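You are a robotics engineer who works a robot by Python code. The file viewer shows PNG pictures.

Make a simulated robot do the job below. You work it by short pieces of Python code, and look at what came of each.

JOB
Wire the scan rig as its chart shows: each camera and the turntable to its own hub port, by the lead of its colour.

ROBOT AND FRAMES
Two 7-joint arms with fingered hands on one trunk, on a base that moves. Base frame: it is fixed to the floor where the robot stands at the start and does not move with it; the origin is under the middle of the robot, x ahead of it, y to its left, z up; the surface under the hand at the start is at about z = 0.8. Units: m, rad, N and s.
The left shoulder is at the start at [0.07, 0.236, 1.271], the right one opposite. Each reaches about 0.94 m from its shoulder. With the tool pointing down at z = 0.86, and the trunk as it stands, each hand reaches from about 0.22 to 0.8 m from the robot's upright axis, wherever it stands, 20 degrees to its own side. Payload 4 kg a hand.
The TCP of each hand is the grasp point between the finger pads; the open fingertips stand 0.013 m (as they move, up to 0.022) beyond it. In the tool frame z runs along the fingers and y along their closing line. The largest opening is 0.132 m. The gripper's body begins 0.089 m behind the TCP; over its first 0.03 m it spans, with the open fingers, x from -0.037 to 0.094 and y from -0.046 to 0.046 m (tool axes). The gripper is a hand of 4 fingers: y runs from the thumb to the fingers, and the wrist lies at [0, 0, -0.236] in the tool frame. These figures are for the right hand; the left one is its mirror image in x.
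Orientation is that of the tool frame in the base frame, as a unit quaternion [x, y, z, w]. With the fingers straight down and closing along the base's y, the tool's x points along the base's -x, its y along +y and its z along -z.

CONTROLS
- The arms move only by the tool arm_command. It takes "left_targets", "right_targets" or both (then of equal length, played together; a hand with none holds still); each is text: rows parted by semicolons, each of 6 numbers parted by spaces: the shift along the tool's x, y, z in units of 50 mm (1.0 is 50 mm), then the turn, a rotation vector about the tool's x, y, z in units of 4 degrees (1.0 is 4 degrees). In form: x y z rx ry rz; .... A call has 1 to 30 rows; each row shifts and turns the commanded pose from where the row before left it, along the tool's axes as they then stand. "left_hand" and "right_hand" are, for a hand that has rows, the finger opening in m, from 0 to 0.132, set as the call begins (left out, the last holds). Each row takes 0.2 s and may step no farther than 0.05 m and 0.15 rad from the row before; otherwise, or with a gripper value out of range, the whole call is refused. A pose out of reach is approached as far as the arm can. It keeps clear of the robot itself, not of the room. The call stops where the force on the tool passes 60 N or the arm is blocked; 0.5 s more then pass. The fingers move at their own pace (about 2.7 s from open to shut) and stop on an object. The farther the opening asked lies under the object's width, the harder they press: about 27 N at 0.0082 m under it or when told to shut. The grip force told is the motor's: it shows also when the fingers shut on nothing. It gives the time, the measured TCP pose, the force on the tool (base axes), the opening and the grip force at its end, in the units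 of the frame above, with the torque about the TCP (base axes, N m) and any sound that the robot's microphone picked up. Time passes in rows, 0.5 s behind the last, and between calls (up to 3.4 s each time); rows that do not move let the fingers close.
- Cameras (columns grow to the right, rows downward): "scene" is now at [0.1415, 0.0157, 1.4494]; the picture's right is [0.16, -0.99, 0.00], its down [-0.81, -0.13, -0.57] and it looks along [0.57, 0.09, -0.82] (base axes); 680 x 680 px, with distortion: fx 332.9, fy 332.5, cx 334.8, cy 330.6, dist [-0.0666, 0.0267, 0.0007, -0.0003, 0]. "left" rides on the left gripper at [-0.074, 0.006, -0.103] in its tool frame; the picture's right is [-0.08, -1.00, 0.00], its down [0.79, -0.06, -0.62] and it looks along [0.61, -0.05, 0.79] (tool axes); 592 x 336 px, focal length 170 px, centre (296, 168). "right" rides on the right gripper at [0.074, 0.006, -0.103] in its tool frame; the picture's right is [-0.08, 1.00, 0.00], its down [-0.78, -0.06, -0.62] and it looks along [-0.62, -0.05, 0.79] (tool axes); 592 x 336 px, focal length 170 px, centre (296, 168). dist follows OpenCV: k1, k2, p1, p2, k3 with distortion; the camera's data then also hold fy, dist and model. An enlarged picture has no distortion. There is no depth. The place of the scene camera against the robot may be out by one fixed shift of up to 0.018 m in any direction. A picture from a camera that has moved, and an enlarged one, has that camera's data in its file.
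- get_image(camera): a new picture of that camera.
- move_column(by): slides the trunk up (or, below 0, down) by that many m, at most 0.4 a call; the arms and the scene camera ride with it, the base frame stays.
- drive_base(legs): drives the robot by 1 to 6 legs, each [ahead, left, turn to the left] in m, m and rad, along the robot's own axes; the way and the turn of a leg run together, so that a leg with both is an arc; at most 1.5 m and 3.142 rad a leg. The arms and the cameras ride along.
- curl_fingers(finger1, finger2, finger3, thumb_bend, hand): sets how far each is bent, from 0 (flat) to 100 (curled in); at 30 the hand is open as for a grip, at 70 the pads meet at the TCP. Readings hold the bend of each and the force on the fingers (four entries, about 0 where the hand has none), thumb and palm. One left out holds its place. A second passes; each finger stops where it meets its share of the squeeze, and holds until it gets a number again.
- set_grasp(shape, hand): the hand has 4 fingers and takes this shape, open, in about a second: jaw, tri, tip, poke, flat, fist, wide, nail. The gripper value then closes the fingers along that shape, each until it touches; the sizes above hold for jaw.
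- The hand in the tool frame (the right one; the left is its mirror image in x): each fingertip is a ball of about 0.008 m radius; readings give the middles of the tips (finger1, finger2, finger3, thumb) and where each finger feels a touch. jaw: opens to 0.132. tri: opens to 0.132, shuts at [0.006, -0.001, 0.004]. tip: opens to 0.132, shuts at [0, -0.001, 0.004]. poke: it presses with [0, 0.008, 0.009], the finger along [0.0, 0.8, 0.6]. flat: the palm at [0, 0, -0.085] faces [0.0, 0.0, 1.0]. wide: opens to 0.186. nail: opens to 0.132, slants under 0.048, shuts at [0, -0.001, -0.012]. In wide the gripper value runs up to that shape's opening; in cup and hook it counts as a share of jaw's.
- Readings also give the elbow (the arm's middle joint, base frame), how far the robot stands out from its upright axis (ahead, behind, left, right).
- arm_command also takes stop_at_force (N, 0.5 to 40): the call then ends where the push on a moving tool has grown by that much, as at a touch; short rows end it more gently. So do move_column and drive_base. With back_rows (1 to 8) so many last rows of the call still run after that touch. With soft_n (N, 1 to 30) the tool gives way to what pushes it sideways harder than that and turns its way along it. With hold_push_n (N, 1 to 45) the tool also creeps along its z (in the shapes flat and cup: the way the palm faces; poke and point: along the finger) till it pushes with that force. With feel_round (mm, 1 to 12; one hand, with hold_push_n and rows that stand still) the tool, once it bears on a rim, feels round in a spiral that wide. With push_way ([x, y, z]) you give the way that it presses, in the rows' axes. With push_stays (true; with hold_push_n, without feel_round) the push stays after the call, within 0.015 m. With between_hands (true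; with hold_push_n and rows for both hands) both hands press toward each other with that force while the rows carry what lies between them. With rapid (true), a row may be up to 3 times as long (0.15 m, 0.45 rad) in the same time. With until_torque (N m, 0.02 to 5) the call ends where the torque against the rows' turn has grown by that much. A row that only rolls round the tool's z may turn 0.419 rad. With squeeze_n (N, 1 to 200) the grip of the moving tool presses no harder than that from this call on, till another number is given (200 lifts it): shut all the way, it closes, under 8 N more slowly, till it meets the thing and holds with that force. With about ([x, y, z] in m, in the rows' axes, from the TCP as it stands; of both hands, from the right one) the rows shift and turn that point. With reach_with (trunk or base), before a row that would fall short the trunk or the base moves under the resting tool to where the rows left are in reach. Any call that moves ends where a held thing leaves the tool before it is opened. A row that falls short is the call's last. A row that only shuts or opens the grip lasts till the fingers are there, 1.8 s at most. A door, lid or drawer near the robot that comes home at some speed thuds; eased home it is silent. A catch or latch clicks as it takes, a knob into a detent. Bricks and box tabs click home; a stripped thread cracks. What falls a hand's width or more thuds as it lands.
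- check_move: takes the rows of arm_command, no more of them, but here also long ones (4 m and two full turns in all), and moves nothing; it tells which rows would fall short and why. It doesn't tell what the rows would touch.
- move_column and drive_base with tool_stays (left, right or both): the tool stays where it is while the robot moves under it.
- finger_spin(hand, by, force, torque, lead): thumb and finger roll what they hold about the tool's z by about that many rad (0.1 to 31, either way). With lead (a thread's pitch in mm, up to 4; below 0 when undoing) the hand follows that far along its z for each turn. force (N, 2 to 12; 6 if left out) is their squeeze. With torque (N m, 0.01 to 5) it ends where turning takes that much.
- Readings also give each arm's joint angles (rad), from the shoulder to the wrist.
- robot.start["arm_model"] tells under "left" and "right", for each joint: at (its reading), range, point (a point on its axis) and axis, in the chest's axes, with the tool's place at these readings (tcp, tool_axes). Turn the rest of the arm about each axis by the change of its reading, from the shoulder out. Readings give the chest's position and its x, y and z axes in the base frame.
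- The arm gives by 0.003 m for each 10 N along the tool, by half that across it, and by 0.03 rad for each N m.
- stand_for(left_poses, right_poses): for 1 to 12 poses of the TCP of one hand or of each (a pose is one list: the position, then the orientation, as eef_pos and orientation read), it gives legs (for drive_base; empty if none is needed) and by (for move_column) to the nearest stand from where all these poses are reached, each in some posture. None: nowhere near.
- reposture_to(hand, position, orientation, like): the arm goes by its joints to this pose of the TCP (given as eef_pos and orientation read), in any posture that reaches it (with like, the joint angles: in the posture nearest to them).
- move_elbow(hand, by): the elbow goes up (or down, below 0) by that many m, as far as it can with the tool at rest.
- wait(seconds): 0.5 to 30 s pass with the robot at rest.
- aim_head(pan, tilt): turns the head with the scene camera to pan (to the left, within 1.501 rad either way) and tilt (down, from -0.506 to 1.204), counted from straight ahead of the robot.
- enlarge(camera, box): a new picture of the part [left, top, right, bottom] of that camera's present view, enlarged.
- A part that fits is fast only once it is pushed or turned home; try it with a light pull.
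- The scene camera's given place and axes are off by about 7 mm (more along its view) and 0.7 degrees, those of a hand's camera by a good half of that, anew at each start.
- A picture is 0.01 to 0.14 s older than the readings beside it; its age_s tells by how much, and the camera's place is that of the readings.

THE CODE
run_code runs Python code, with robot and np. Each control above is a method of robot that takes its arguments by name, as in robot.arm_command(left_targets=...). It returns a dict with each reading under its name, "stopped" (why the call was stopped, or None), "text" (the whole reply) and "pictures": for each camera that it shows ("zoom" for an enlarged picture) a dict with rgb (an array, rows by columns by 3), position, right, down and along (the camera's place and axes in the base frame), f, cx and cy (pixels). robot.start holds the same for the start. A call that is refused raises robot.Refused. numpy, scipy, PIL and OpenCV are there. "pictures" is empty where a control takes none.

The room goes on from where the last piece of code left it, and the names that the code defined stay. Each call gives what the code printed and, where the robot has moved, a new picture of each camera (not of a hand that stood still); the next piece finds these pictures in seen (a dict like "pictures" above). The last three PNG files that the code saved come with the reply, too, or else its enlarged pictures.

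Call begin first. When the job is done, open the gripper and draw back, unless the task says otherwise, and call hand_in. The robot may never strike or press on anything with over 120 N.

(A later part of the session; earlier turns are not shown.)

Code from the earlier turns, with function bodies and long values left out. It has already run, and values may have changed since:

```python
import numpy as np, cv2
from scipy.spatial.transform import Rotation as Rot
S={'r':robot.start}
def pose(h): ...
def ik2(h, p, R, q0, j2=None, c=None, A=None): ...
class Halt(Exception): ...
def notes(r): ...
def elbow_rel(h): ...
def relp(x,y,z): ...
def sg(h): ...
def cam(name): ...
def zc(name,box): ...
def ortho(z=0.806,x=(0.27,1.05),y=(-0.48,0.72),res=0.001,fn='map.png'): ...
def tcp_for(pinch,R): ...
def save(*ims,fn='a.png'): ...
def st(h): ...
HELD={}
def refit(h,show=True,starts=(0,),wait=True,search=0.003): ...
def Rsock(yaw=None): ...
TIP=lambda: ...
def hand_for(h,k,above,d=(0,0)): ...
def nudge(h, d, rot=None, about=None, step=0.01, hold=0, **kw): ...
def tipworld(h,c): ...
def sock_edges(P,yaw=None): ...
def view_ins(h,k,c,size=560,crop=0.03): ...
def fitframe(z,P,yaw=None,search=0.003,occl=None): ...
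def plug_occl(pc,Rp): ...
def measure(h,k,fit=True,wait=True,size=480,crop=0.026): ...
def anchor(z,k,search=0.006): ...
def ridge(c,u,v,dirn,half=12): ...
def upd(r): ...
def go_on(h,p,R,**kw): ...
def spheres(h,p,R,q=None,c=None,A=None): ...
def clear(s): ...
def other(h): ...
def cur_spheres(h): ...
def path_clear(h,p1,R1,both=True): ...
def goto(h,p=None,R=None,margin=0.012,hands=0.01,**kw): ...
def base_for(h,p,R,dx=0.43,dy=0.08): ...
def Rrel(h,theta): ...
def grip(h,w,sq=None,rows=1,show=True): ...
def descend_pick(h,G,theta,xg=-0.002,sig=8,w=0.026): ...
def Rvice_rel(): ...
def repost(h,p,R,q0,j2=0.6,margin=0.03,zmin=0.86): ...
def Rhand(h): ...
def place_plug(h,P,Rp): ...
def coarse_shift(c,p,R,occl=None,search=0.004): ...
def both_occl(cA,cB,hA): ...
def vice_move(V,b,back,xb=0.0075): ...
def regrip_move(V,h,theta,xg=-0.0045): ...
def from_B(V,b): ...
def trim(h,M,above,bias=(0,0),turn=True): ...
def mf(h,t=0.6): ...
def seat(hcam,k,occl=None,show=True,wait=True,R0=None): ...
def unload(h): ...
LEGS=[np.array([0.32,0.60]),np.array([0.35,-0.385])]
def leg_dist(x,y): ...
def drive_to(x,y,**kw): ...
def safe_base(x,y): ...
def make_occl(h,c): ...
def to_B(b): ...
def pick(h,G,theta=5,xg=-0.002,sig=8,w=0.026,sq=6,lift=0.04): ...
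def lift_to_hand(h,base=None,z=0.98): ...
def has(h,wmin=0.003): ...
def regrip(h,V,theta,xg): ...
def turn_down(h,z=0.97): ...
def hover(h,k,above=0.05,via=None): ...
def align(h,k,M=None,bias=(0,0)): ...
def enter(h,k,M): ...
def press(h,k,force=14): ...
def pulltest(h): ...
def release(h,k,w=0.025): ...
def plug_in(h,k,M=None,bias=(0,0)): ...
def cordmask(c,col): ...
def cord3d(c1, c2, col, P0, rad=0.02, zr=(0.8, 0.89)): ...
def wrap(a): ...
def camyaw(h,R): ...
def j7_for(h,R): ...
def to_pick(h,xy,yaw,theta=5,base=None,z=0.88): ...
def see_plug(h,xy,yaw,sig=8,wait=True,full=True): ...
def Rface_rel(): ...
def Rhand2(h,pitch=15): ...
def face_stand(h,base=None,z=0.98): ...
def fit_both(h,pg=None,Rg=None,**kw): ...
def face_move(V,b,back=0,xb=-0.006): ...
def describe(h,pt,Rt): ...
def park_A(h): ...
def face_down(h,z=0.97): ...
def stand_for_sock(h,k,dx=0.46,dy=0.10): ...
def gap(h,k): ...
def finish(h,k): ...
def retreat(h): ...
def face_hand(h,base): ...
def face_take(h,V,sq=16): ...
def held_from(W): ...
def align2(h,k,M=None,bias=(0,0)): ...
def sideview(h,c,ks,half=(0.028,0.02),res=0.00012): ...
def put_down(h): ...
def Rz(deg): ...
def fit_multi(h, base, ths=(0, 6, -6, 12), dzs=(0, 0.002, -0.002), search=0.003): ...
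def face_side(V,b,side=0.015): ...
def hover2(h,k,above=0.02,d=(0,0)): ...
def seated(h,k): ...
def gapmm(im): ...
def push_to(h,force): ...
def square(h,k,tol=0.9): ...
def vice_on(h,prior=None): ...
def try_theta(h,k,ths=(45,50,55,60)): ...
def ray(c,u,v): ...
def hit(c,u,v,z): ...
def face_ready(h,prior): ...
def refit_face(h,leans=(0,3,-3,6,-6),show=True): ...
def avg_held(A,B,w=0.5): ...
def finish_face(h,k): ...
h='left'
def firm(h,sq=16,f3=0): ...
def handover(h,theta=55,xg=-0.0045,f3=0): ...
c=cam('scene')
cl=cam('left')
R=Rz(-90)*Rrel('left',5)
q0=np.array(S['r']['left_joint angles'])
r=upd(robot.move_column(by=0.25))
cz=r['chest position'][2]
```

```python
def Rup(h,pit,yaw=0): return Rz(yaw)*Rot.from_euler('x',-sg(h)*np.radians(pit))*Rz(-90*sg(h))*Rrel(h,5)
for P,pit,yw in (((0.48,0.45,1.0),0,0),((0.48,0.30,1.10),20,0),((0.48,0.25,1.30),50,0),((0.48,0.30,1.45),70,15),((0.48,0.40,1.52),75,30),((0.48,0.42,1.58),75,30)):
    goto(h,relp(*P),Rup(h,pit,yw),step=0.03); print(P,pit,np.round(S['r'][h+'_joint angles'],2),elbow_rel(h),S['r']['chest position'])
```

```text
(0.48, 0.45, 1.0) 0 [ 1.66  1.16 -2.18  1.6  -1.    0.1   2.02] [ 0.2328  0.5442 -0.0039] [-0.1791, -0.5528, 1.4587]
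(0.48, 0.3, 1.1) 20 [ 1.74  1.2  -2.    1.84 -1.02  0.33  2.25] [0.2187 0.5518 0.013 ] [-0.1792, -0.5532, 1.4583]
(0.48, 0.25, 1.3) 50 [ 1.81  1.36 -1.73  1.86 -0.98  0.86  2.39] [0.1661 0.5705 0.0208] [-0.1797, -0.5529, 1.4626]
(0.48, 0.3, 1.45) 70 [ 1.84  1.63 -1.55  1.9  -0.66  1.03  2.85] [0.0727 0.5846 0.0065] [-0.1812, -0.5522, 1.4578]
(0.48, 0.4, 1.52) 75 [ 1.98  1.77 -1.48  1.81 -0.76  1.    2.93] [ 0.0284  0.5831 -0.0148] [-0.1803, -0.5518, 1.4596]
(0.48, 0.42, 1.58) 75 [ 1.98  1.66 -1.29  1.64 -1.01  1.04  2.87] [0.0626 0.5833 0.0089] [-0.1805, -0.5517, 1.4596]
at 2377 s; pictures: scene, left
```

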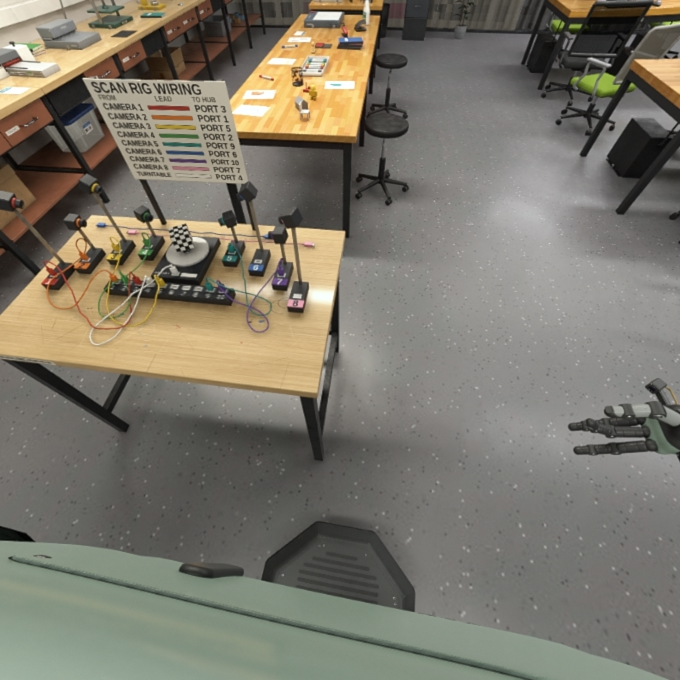

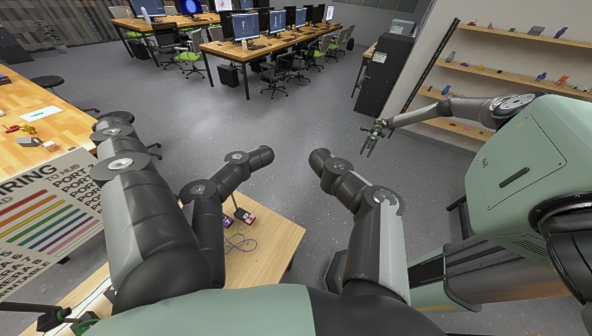

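```python
for P,pit,yw in (((0.48,0.30,1.45),70,15),((0.48,0.25,1.30),50,0),((0.48,0.25,1.10),20,0),((0.48,0.25,1.02),0,0)): goto(h,relp(*P),Rup(h,pit,yw),step=0.04)
drive_to(-0.15,-0.80); drive_to(0.44,-0.79)
R=Rz(-88)*Rrel(h,5); goto(h,tcp_for(np.array([0.903,-0.40,0.93]),R),R); goto(h,tcp_for(np.array([0.903,-0.287,0.88]),R),R,step=0.02); print(np.round(S['r'][h+'_joint angles'],2),elbow_rel(h),clear(cur_spheres(h)))
G=see_plug(h,(0.903,-0.287),np.radians(-88),full=False); save(G['im'])
```

```text
base [-0.1545, -0.7957, -0.001] None
base [0.447, -0.7853, 0.001] None
[ 1.33  1.07 -2.18  1.3  -0.72  0.17  1.91] [ 0.2465  0.5253 -0.0636] (np.float64(0.05374660602855066), 'head7', np.int64(6))
  plug [ 0.9052 -0.2849  0.8052] yaw -88.3 fit 81/101 0.038
at 2396 s; pictures: scene, right, left, a.png
```

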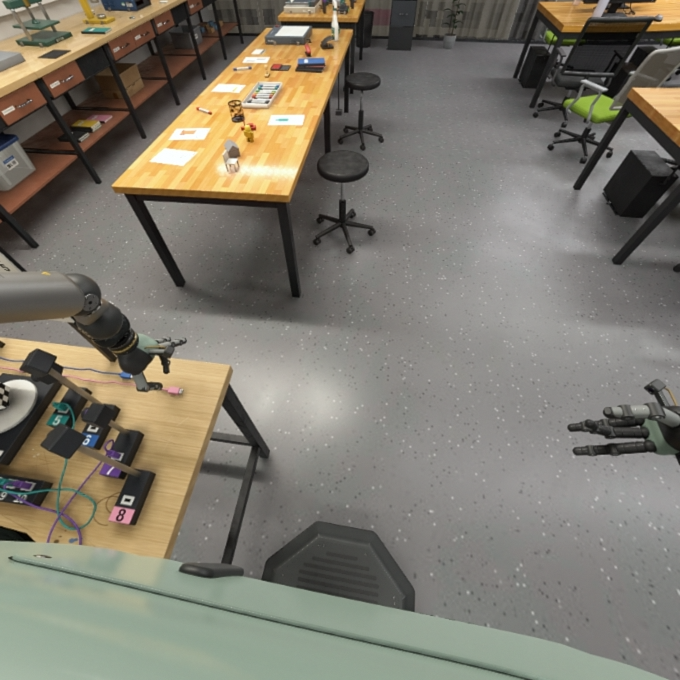

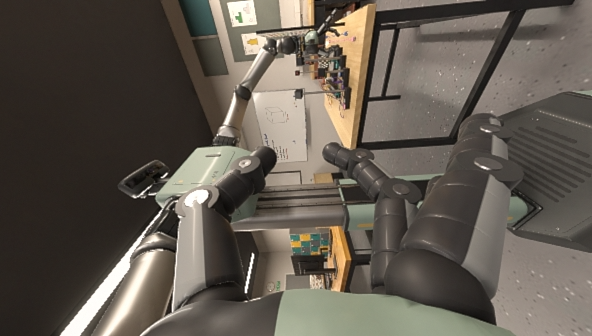

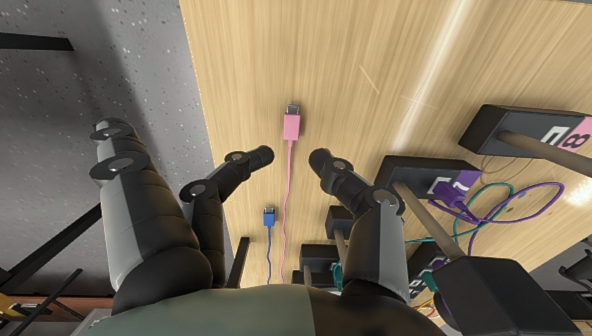

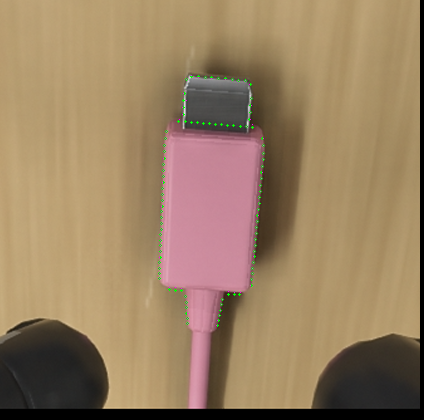

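```python
F=pick(h,G,xg=-0.005); HP=held_from(F)
r=goto(h,*place_plug(h,[0.905,-0.40,0.90],Rz(-90)),step=0.01,stop_at_force=3); print(r['stopped'])
def plug_up(h,P,pit,yaw=0,**kw):
    Rp=Rz(yaw)*Rot.from_euler('x',-sg(h)*np.radians(pit))*Rz(-90*sg(h)); r=goto(h,*place_plug(h,P,Rp),**kw)
    if r['stopped']: raise Halt(r['stopped'])
    ff=r[h+'_finger forces']; print('  at',np.round(P,2),'ff',ff[1],ff[4],'F',r[h+'_wrist_force'],np.round(r[h+'_joint angles'],2))
    if min(ff[1],ff[4])<3: raise Halt('lost')
plug_up(h,[0.905,-0.55,1.0],20,step=0.01,stop_at_force=3)
F=refit(h,search=0.002); upd(robot.aim_head(pan=0.75,tilt=0.95))
```

```text
plug [ 0.9037 -0.2845  0.8052] yaw -88.3 fit 78/101 0.031
  touch True [-0.07  0.3   0.11] None
  plug [ 0.9048 -0.2861  0.8052] yaw -88.1 fit 78/102 0.064
  in tool [-0.0055 -0.0001  0.0112] theta 5.0 skew 0.0 roll 0.0 tips (mm) [[-5.9, 21.9, 5.5], [-6.2, -23.1, 6.7]]
  grip left t 2403.4 w 0.0142 g 5.9 tips [-0.0004, 0.0149, 0.0047] [0.0, -0.0162, 0.0033] ff [0.1, 5.6, 0.0, 0.0, 5.6, 0.1] F [0.0, 0.2, -1.2]
  fit 58/76 0.031  in tool [-0.0048  0.      0.0121] theta 2.4 skew -0.1 roll 0.3 tips (mm) [[-4.7, 14.9, 7.3], [-5.1, -16.3, 8.5]]
None
  at [ 0.9  -0.55  1.  ] ff 6.2 6.2 F [-0.6, -0.1, -0.3] [ 1.44  1.09 -1.94  1.87 -0.86  0.1   2.3 ]
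  fit 56/78 0.041  in tool [-0.0051 -0.0002  0.012 ] theta 4.5 skew 0.2 roll -0.9 tips (mm) [[-5.8, 14.4, 5.8], [-5.9, -15.4, 8.1]]
at 2423 s; pictures: scene, left, a.png
```

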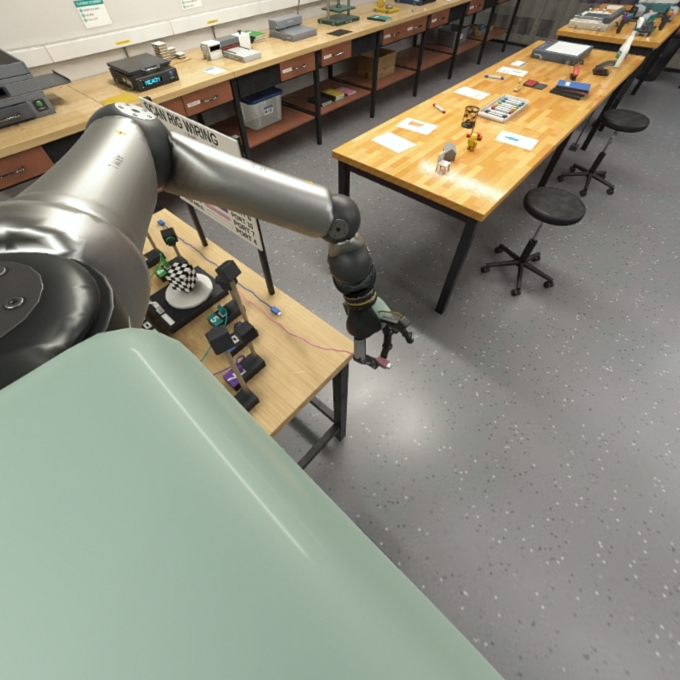

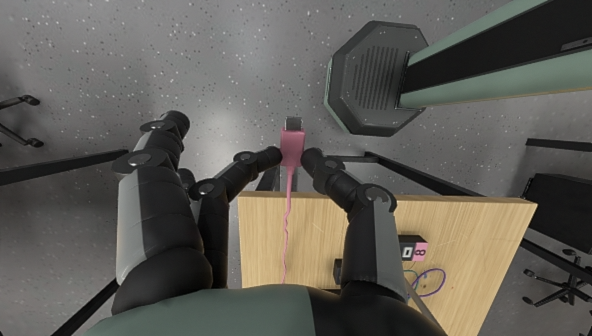

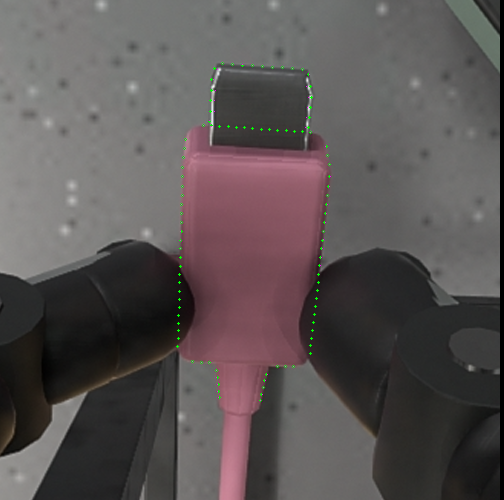

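```python
plug_up(h,[0.91,-0.785,0.98],0,step=0.01,stop_at_force=3)
a=zc('scene',[150,230,400,430])['rgb']; F=refit(h,search=0.002,show=False); save(a,F['im'])
```

```text
at [ 0.91 -0.78  0.98] ff 5.6 5.5 F [-0.3, -0.3, -0.3] [ 1.43  0.26 -1.89  1.65 -1.15 -0.13  2.95]
  fit 55/76 0.05  in tool [-0.0053  0.      0.0122] theta 3.1 skew 0.0 roll 0.2 tips (mm) [[-5.5, 14.5, 6.8], [-5.8, -15.8, 8.2]]
at 2436 s; pictures: scene, left, a.png
```

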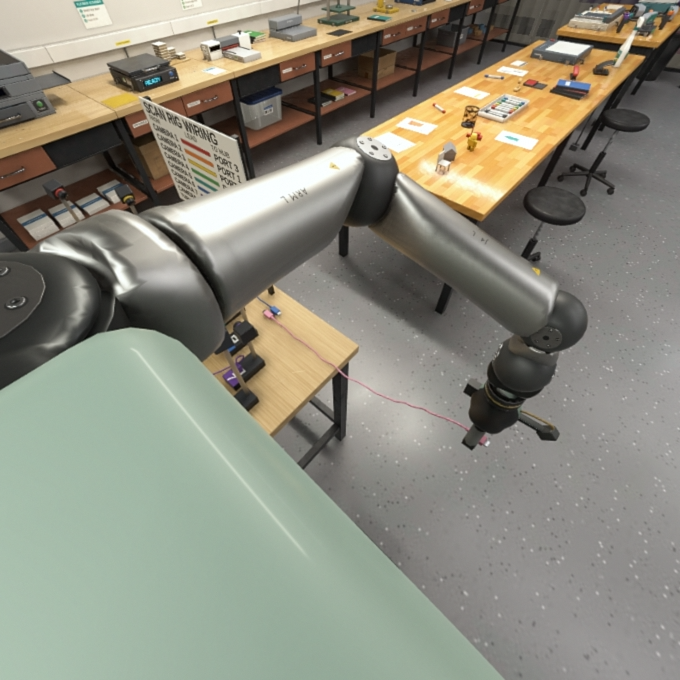

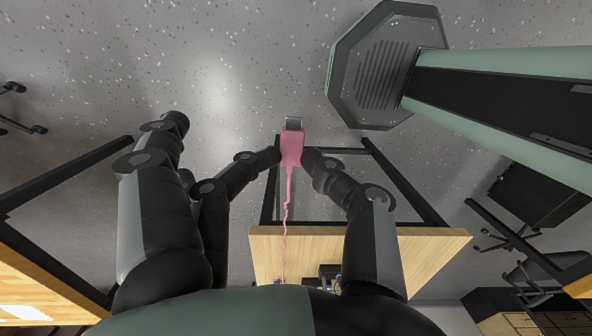

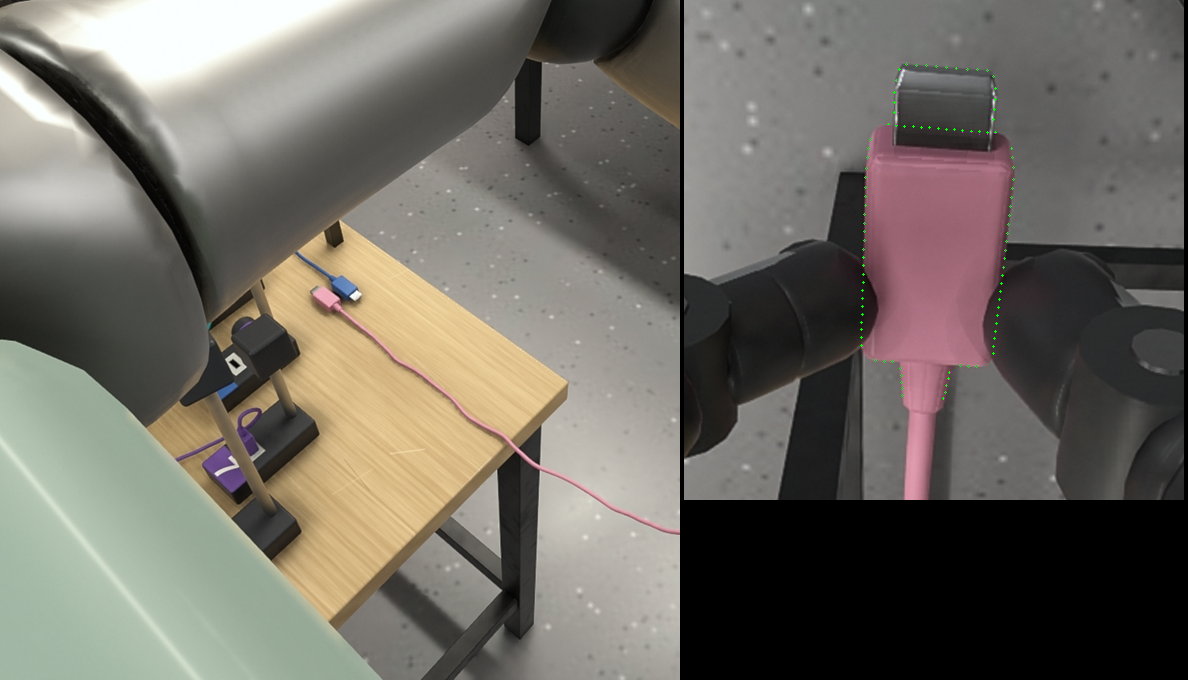

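```python
V=handover(h,theta=52); try_theta(h,'c8',(52,))
```

```text
119 0 0 [71, 66] [-1.  -0.8 -0.5]  in tool [-0.0053  0.0001  0.0121] theta 2.9 skew 0.1 roll 0.2 tips (mm) [[-5.5, 14.5, 6.7], [-5.9, -15.8, 8.1]]
    119 0 -0.002 [71, 65] [-0.9 -0.9 -0.4]  in tool [-0.0053  0.0001  0.0121] theta 2.9 skew 0.1 roll 0.2 tips (mm) [[-5.6, 14.5, 6.7], [-5.9, -15.8, 8.0]]
    103 0 0.002 [74, 55] [-1.4  0.7 -0.2]  in tool [-0.0047  0.      0.012 ] theta 2.3 skew 0.1 roll 0.3 tips (mm) [[-4.8, 14.5, 6.7], [-5.1, -15.8, 8.0]]
    87 7 0 [72, 54] [-2.3  2.  -2.8]  in tool [-0.0045 -0.0001  0.0135] theta 6.2 skew -0.2 roll 0.1 tips (mm) [[-5.3, 14.6, 7.8], [-5.6, -15.7, 9.3]]
  shift [-0.1 -1.4 -7.8]
  fit 73/76 0.024  in tool [-0.0047 -0.0002  0.0048] theta 50.7 skew 0.1 roll 0.5 tips (mm) [[-2.9, 13.6, -4.0], [-4.7, -15.2, -1.8]]
  two views 122 [75, 56] 0.038 offset [-0.4  0.6 -0.8]  in tool [-0.0046 -0.0003  0.0049] theta 50.3 skew 0.1 roll 0.7 tips (mm) [[-2.9, 13.6, -3.9], [-4.7, -15.2, -1.8]]
  again
    128 0 -0.002 [76, 56] [-1.   1.3 -2.8]  in tool [-0.0046 -0.0002  0.0049] theta 50.0 skew 0.2 roll 0.6 tips (mm) [[-2.9, 13.6, -3.9], [-4.7, -15.2, -1.7]]
    128 -7 0.002 [76, 56] [-1.1  1.5 -2.8]  in tool [-0.0046 -0.0002  0.0049] theta 50.0 skew 0.1 roll 0.6 tips (mm) [[-2.9, 13.6, -3.8], [-4.7, -15.2, -1.7]]
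    123 0 0 [76, 57] [ 1.1  1.  -2.9]  in tool [-0.0046 -0.0002  0.0048] theta 50.5 skew 0.2 roll -0.3 tips (mm) [[-2.9, 13.5, -4.2], [-4.7, -15.3, -1.6]]
    121 -7 0 [78, 48] [-0.9  1.3 -2.8]  in tool [-0.0045 -0.0002  0.0049] theta 49.7 skew 0.2 roll 0.4 tips (mm) [[-2.9, 13.6, -3.8], [-4.7, -15.2, -1.5]]
  shift [-0.2  1.1  2.9]
  fit 74/77 0.028  in tool [-0.0035 -0.0005  0.0076] theta 52.5 skew -1.1 roll 0.7 tips (mm) [[-4.4, 14.4, -0.2], [-5.9, -15.8, -0.3]]
  two views 104 [77, 51] 0.034 offset [ 2.4  2.4 -3.4]  in tool [-0.0035 -0.0005  0.0076] theta 52.5 skew -1.1 roll 0.4 tips (mm) [[-4.4, 14.4, -0.2], [-5.9, -15.9, -0.2]]
  bends [27.0, 67.0, 26.0, 65.0]
  two views 102 [78, 37] 0.031 offset [-3.6  7.8  0.2]  in tool [-0.0034 -0.0006  0.0072] theta 52.2 skew -1.3 roll 1.2 tips (mm) [[-4.2, 14.6, -0.2], [-5.6, -15.7, -0.6]]
  idle [0.0, 67.0, 5.0, 65.0] [0.1, 14.5, 0.0, 0.0, 14.5, 0.0] [[-0.0234, 0.1031, -0.0126], [-0.0007, 0.014, 0.0045], [0.0228, 0.098, -0.008], [0.0004, -0.0162, 0.0027]]
52 [(0.039, 'post8', 1), (0.04, 'post8', 1), (0.039, 'post8', 1)]
     [[0.608, -0.413, 0.844, 0.011], [0.644, -0.412, 0.872, 0.011], [0.603, -0.263, 0.881, 0.012], [0.504, -0.321, 0.887, 0.022]] (np.float64(-0.05), np.float64(-0.45))
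at 2485 s; pictures: scene, right, left, b.png, a.png
```

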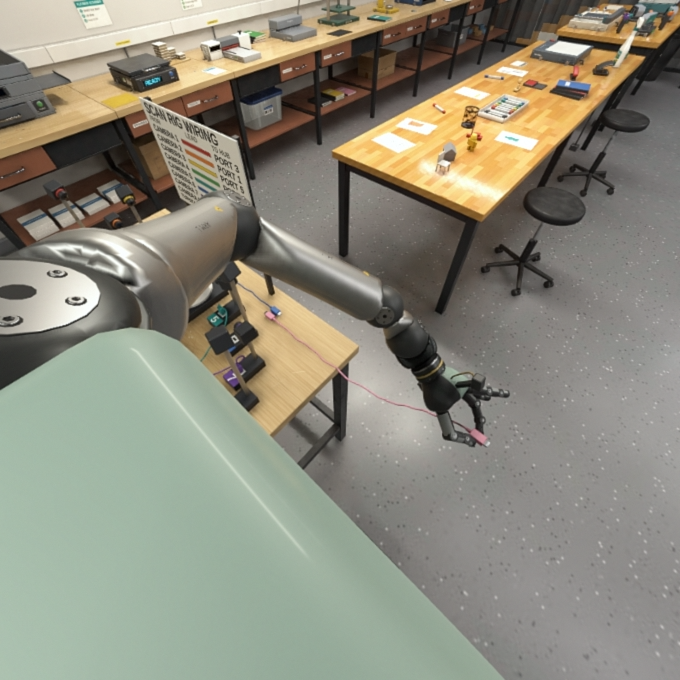

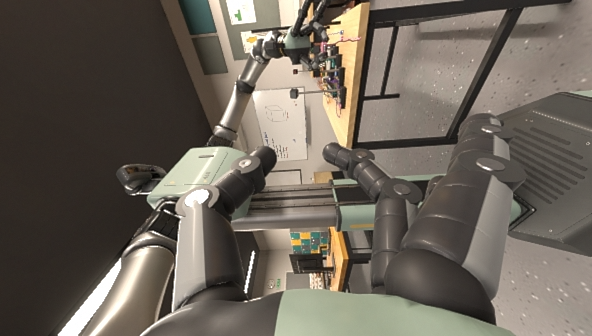

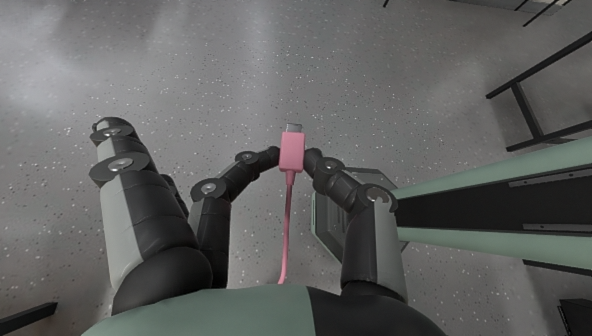

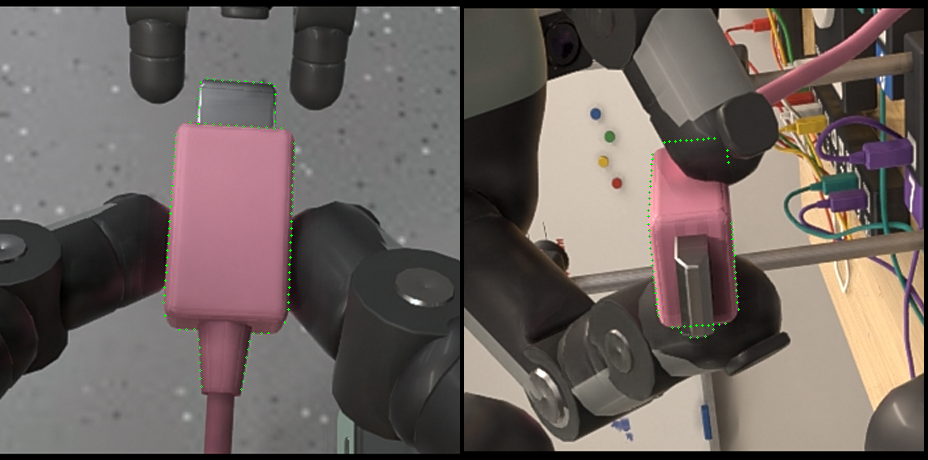

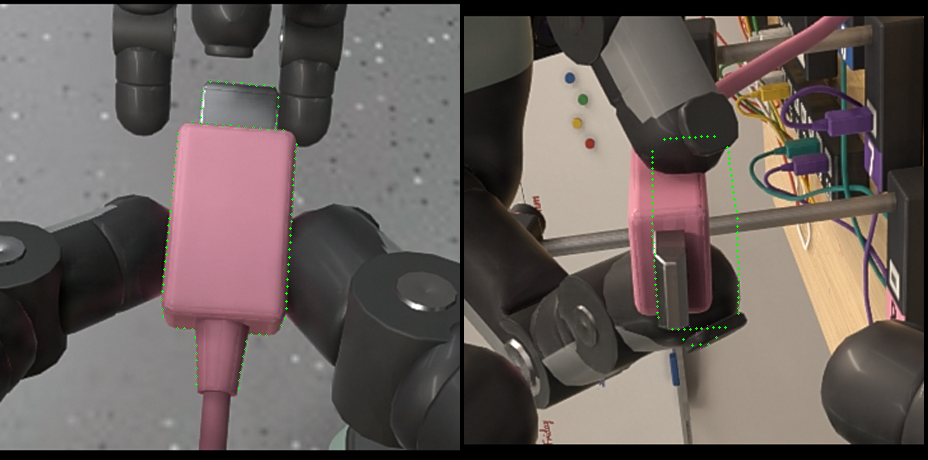

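```python
HPK=HELD[h]
drive_to(0.43,-1.0,tool_stays='left')
plug_up(h,[0.905,-0.76,1.15],5,step=0.015); plug_up(h,[0.905,-0.70,1.32],15,5,step=0.015); plug_up(h,[0.905,-0.61,1.43],25,15,step=0.012)
a=zc('scene',[150,200,450,450])['rgb']; save(a)
```

```text
base [0.4312, -1.0108, -0.005] None
  at [ 0.9  -0.76  1.15] ff 14.5 14.5 F [-0.6, -0.3, -0.3] [ 1.46  1.34 -1.8   1.78 -0.7   0.77  2.22]
  at [ 0.9  -0.7   1.32] ff 14.4 14.5 F [0.3, -0.2, -0.4] [ 1.6   1.54 -1.56  1.79 -0.87  1.03  2.36]
  at [ 0.9  -0.61  1.43] ff 14.5 14.5 F [-1.0, 0.0, -0.1] [ 1.66  1.65 -1.42  1.62 -0.94  1.24  2.46]
at 2504 s; pictures: scene, right, left, a.png
```

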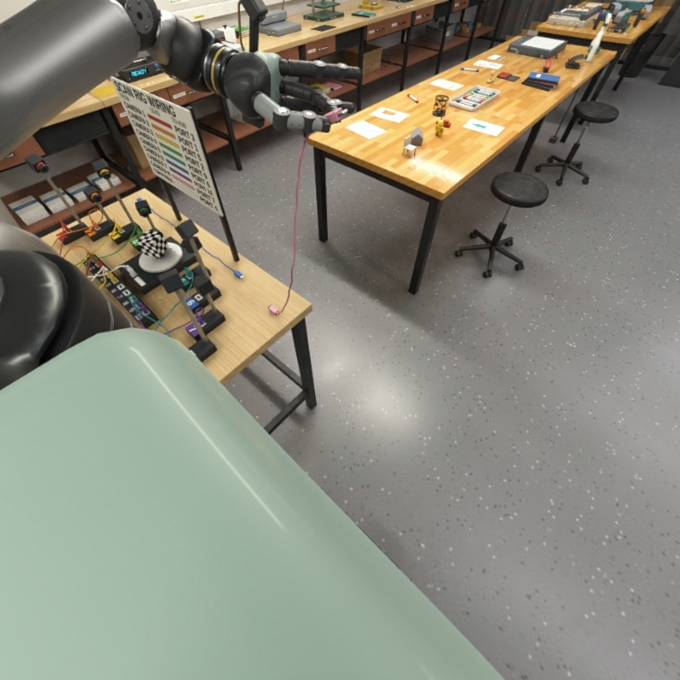

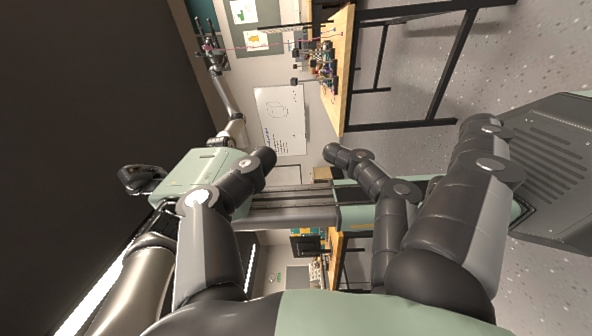

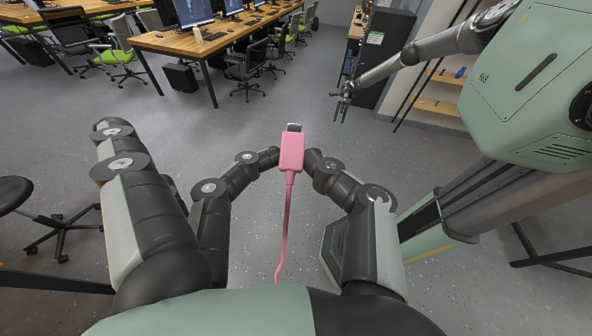

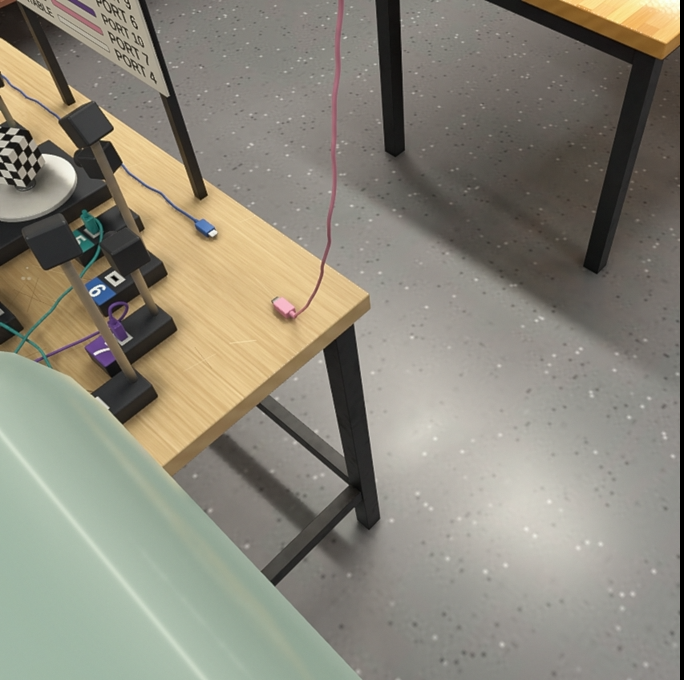

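```python
drive_to(0.43,-0.81); p,R=pose(h); print(p)
plug_up(h,[0.905,-0.385,1.50],28,22,step=0.01); plug_up(h,[0.905,-0.385,1.575],28,25,step=0.006); upd(robot.wait(seconds=3))
a=zc('scene',[200,200,450,450])['rgb']; b_=zc('right',[260,0,400,110])['rgb']; save(a,b_)
```

```text
base [0.4306, -0.8079, 0.004] None
[ 0.899  -0.3972  1.4273]
  at [ 0.9  -0.38  1.5 ] ff 14.5 14.5 F [-0.4, 0.5, -0.2] [ 1.76  1.7  -1.35  1.64 -0.86  1.19  2.7 ]
  at [ 0.9  -0.38  1.58] ff 14.4 14.6 F [0.1, 0.6, -0.4] [ 1.8   1.62 -1.14  1.57 -1.09  1.12  2.73]
at 2519 s; pictures: scene, right, left, a.png
```

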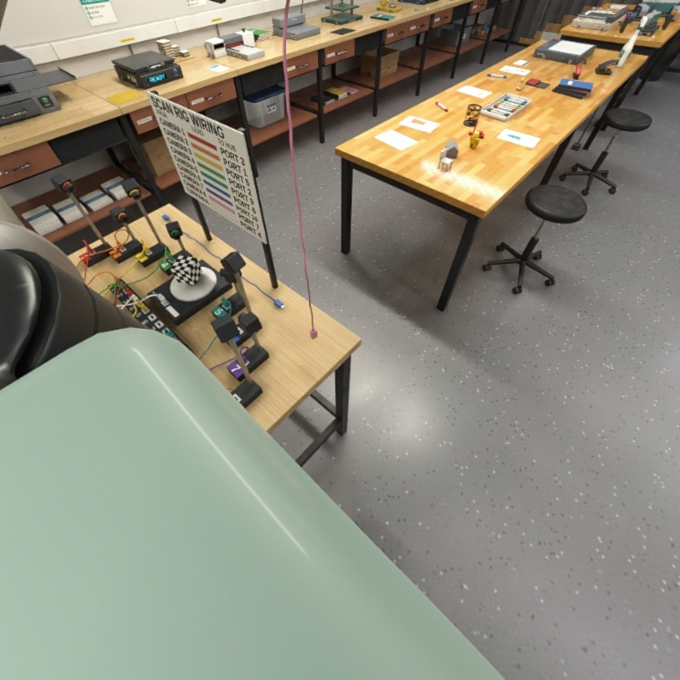

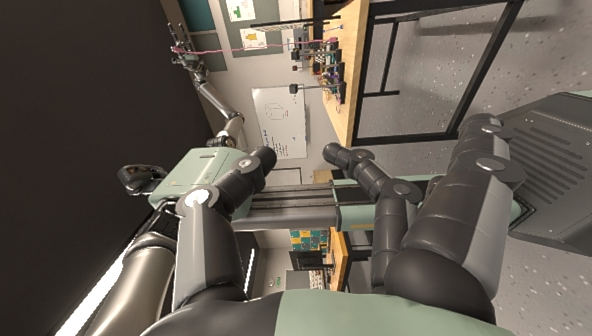

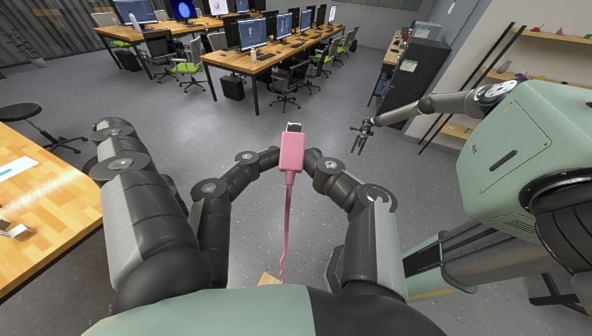

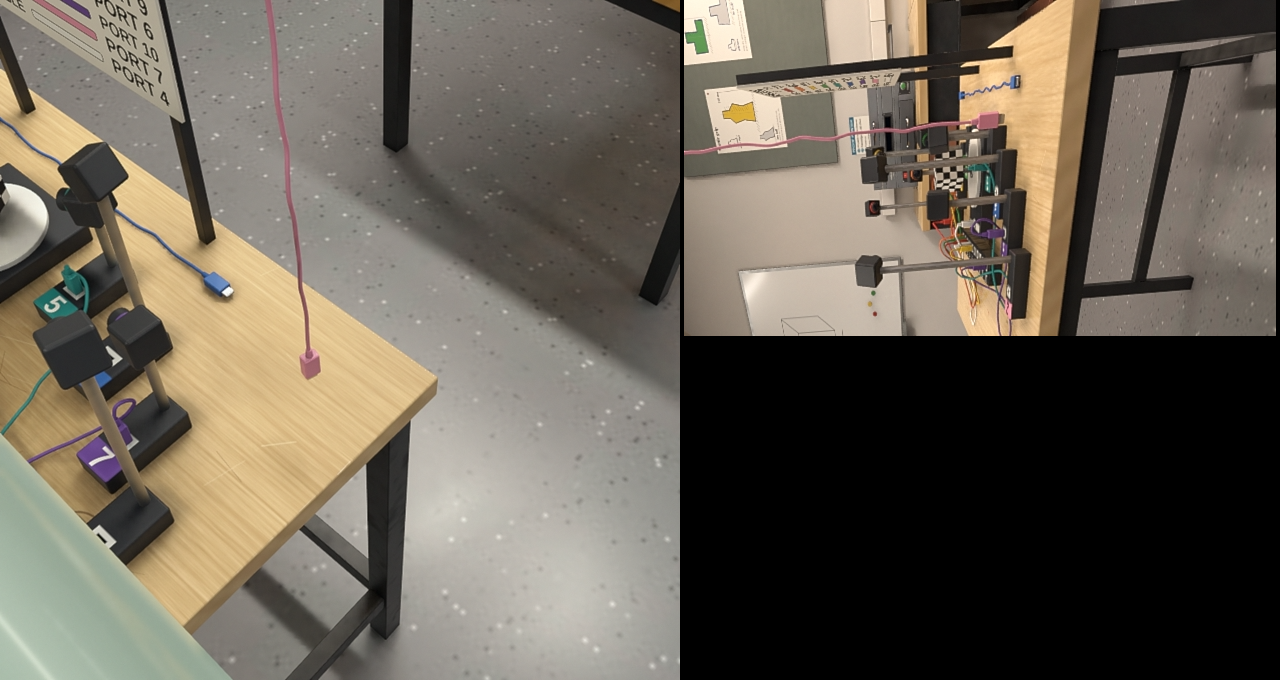

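```python
drive_to(0.43,-0.98,stop_at_force=10); drive_to(-0.06,-0.98,stop_at_force=10); upd(robot.wait(seconds=1)); a=cam('scene')['rgb']
drive_to(-0.06,-0.38,stop_at_force=10); upd(robot.aim_head(pan=0.5,tilt=0.95)); upd(robot.wait(seconds=3)); print(pose(h)[0]); save(a)
```

```text
base [0.4293, -0.9733, 0.006] None
base [-0.0651, -0.9804, -0.003] None
base [-0.0603, -0.3783, -0.004] None
[0.4184 0.0432 1.5724]
at 2552 s; pictures: scene, right, left, a.png
```

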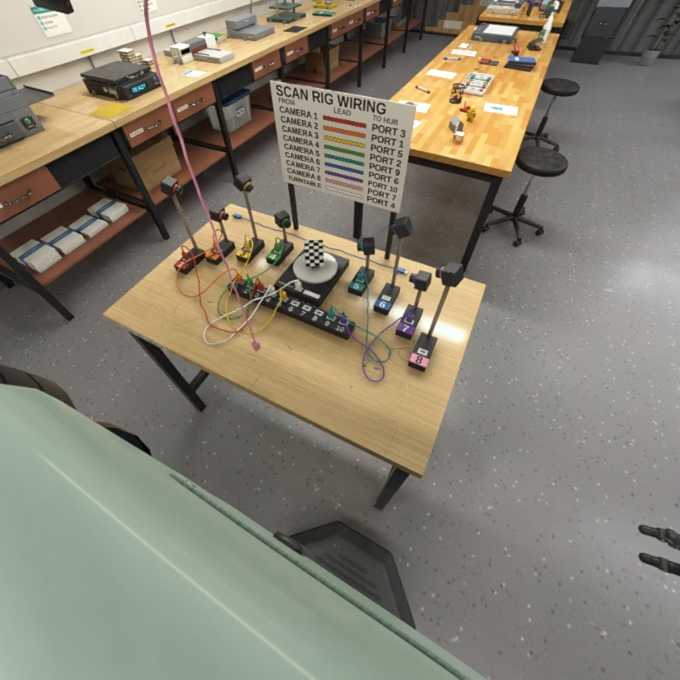

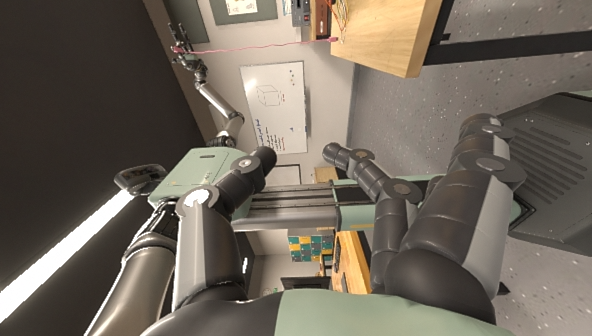

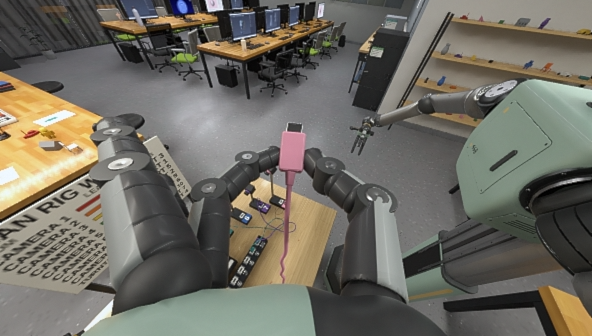

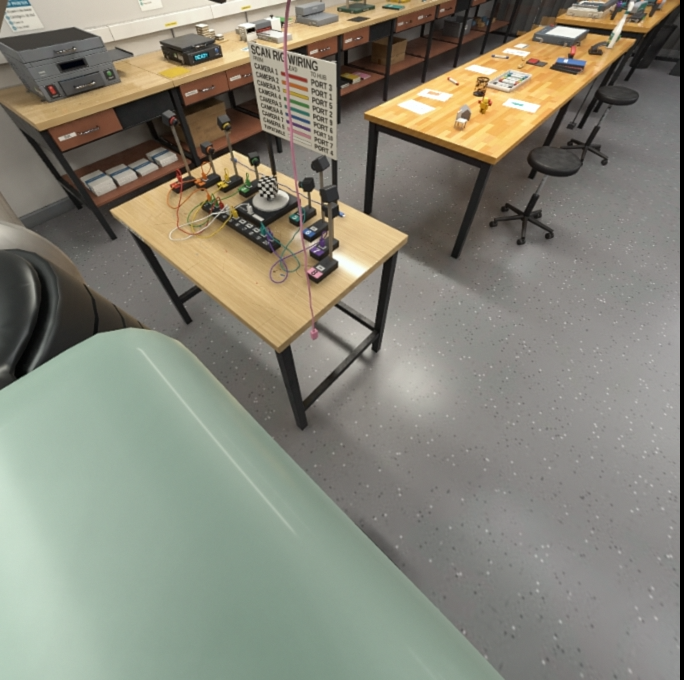

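```python
plug_up(h,[0.415,0.04,1.53],28,12,step=0.006); plug_up(h,[0.415,0.0,1.485],26,8,step=0.005); plug_up(h,[0.415,-0.10,1.44],24,5,step=0.008)
drive_to(-0.06,-0.50,stop_at_force=10); p,R=pose(h); plug_up(h,[0.415,p[1]-0.04,1.34],18,3,step=0.01)
drive_to(-0.06,-0.60,stop_at_force=10); p,R=pose(h); plug_up(h,[0.415,p[1]-0.06,1.18],8,0,step=0.012); plug_up(h,[0.415,-0.47,1.0],0,0,step=0.015)
a=zc('scene',[150,200,450,450])['rgb']; save(a)
```

```text
at [0.42 0.04 1.53] ff 14.5 14.5 F [-0.3, 0.8, -0.9] [ 2.68  1.39 -2.29  1.29 -1.49  1.44  2.06]
  at [0.42 0.   1.48] ff 14.5 14.5 F [-0.6, 0.8, -0.8] [ 2.49  1.49 -2.12  1.49 -1.25  1.35  2.27]
  at [ 0.42 -0.1   1.44] ff 14.5 14.4 F [0.7, -0.1, 0.4] [ 2.32  1.57 -2.08  1.85 -0.67  1.14  2.74]
base [-0.0589, -0.5017, 0.002] None
  at [ 0.42 -0.25  1.34] ff 14.5 14.4 F [0.1, 0.3, -0.3] [ 2.14  1.5  -2.15  1.9  -0.61  1.02  2.59]
base [-0.0581, -0.6034, -0.001] None
  at [ 0.42 -0.41  1.18] ff 14.5 14.5 F [-0.4, -0.5, -0.1] [ 1.73  1.31 -2.1   1.9  -0.46  0.74  2.42]
  at [ 0.42 -0.47  1.  ] ff 14.4 14.5 F [0.3, -0.3, 0.4] [ 1.34  0.98 -2.12  1.7  -0.22  0.46  2.35]
at 2583 s; pictures: scene, right, left, a.png
```

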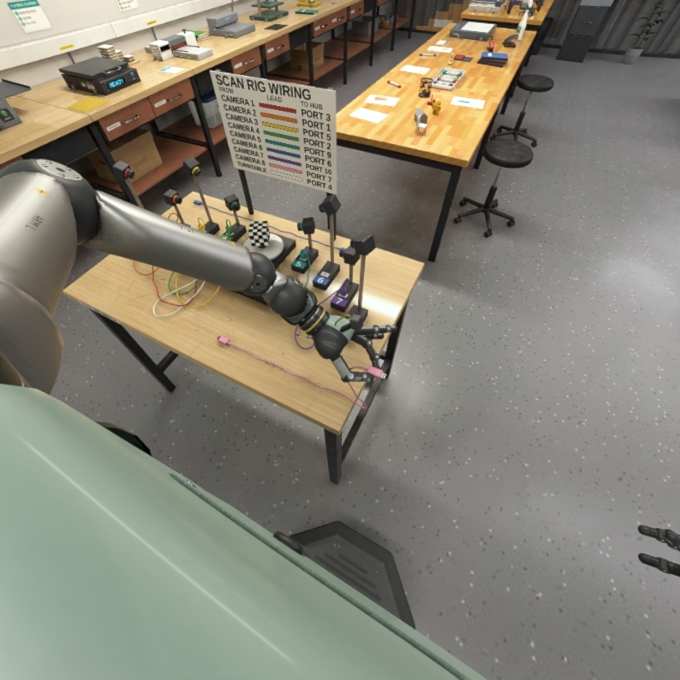

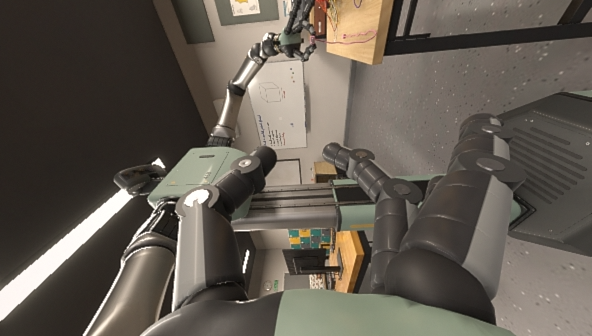

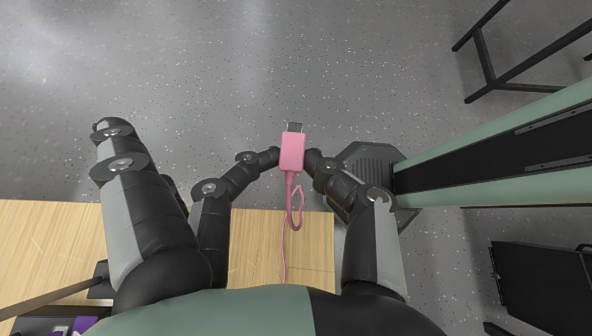

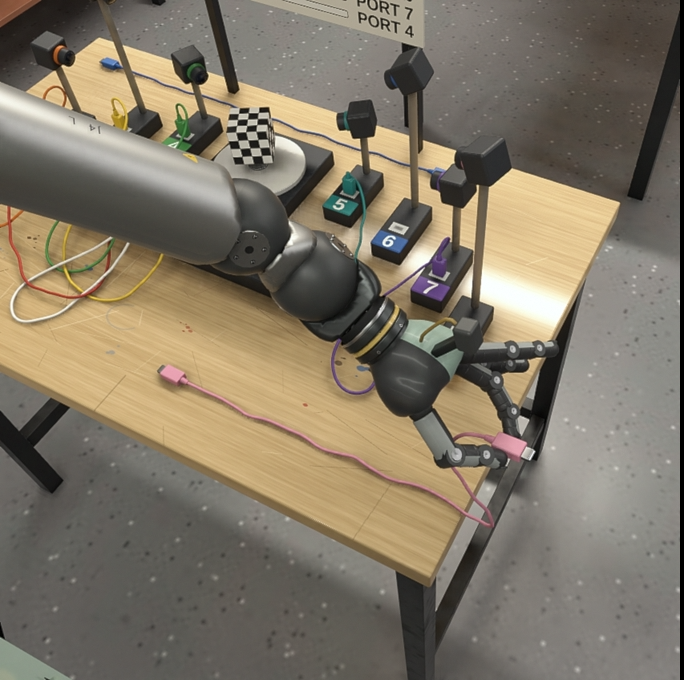

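```python
import inspect
names=[n for n,v in globals().items() if callable(v) and getattr(v,'__module__',None)==__name__ ]
print(names)
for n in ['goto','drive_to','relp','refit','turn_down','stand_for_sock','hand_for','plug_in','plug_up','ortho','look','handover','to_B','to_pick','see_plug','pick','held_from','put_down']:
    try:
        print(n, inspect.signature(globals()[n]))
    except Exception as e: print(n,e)
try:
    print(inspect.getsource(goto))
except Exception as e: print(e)
print(h)
st()
```

```text
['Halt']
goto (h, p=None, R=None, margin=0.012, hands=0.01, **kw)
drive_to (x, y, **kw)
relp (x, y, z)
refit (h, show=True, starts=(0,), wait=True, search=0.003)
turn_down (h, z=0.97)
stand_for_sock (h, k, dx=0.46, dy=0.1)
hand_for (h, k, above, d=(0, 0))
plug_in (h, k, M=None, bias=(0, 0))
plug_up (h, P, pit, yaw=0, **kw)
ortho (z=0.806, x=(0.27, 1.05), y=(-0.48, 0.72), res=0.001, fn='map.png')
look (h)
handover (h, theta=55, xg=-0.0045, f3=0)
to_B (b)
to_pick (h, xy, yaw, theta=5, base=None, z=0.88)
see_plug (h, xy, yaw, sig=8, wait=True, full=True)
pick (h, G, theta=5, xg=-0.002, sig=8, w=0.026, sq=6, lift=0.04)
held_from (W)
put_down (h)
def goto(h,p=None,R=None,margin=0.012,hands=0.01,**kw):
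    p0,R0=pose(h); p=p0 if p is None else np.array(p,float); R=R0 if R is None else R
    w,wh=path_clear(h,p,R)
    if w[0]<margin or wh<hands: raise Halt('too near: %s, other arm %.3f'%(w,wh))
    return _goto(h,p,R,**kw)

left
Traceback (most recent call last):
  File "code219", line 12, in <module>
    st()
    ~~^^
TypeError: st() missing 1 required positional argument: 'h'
at 2583 s; pictures: none, as the robot has not moved
```

```python
ortho(x=(0.2,1.05),y=(-0.6,0.72));
st('left')
```

```text
  pinch [ 0.4165 -0.4665  0.9982] tips [-0.0004, 0.0135, 0.0053] [0.0004, -0.0162, 0.0027] ff [0.0, 14.4, 0.0, 0.0, 14.5, 0.0] F [0.3, -0.3, 0.4] touch [None, [-0.0004, 0.0088, 0.0051], None, [-0.0006, -0.0088, 0.0025]]
at 2584 s; pictures: map.png
```

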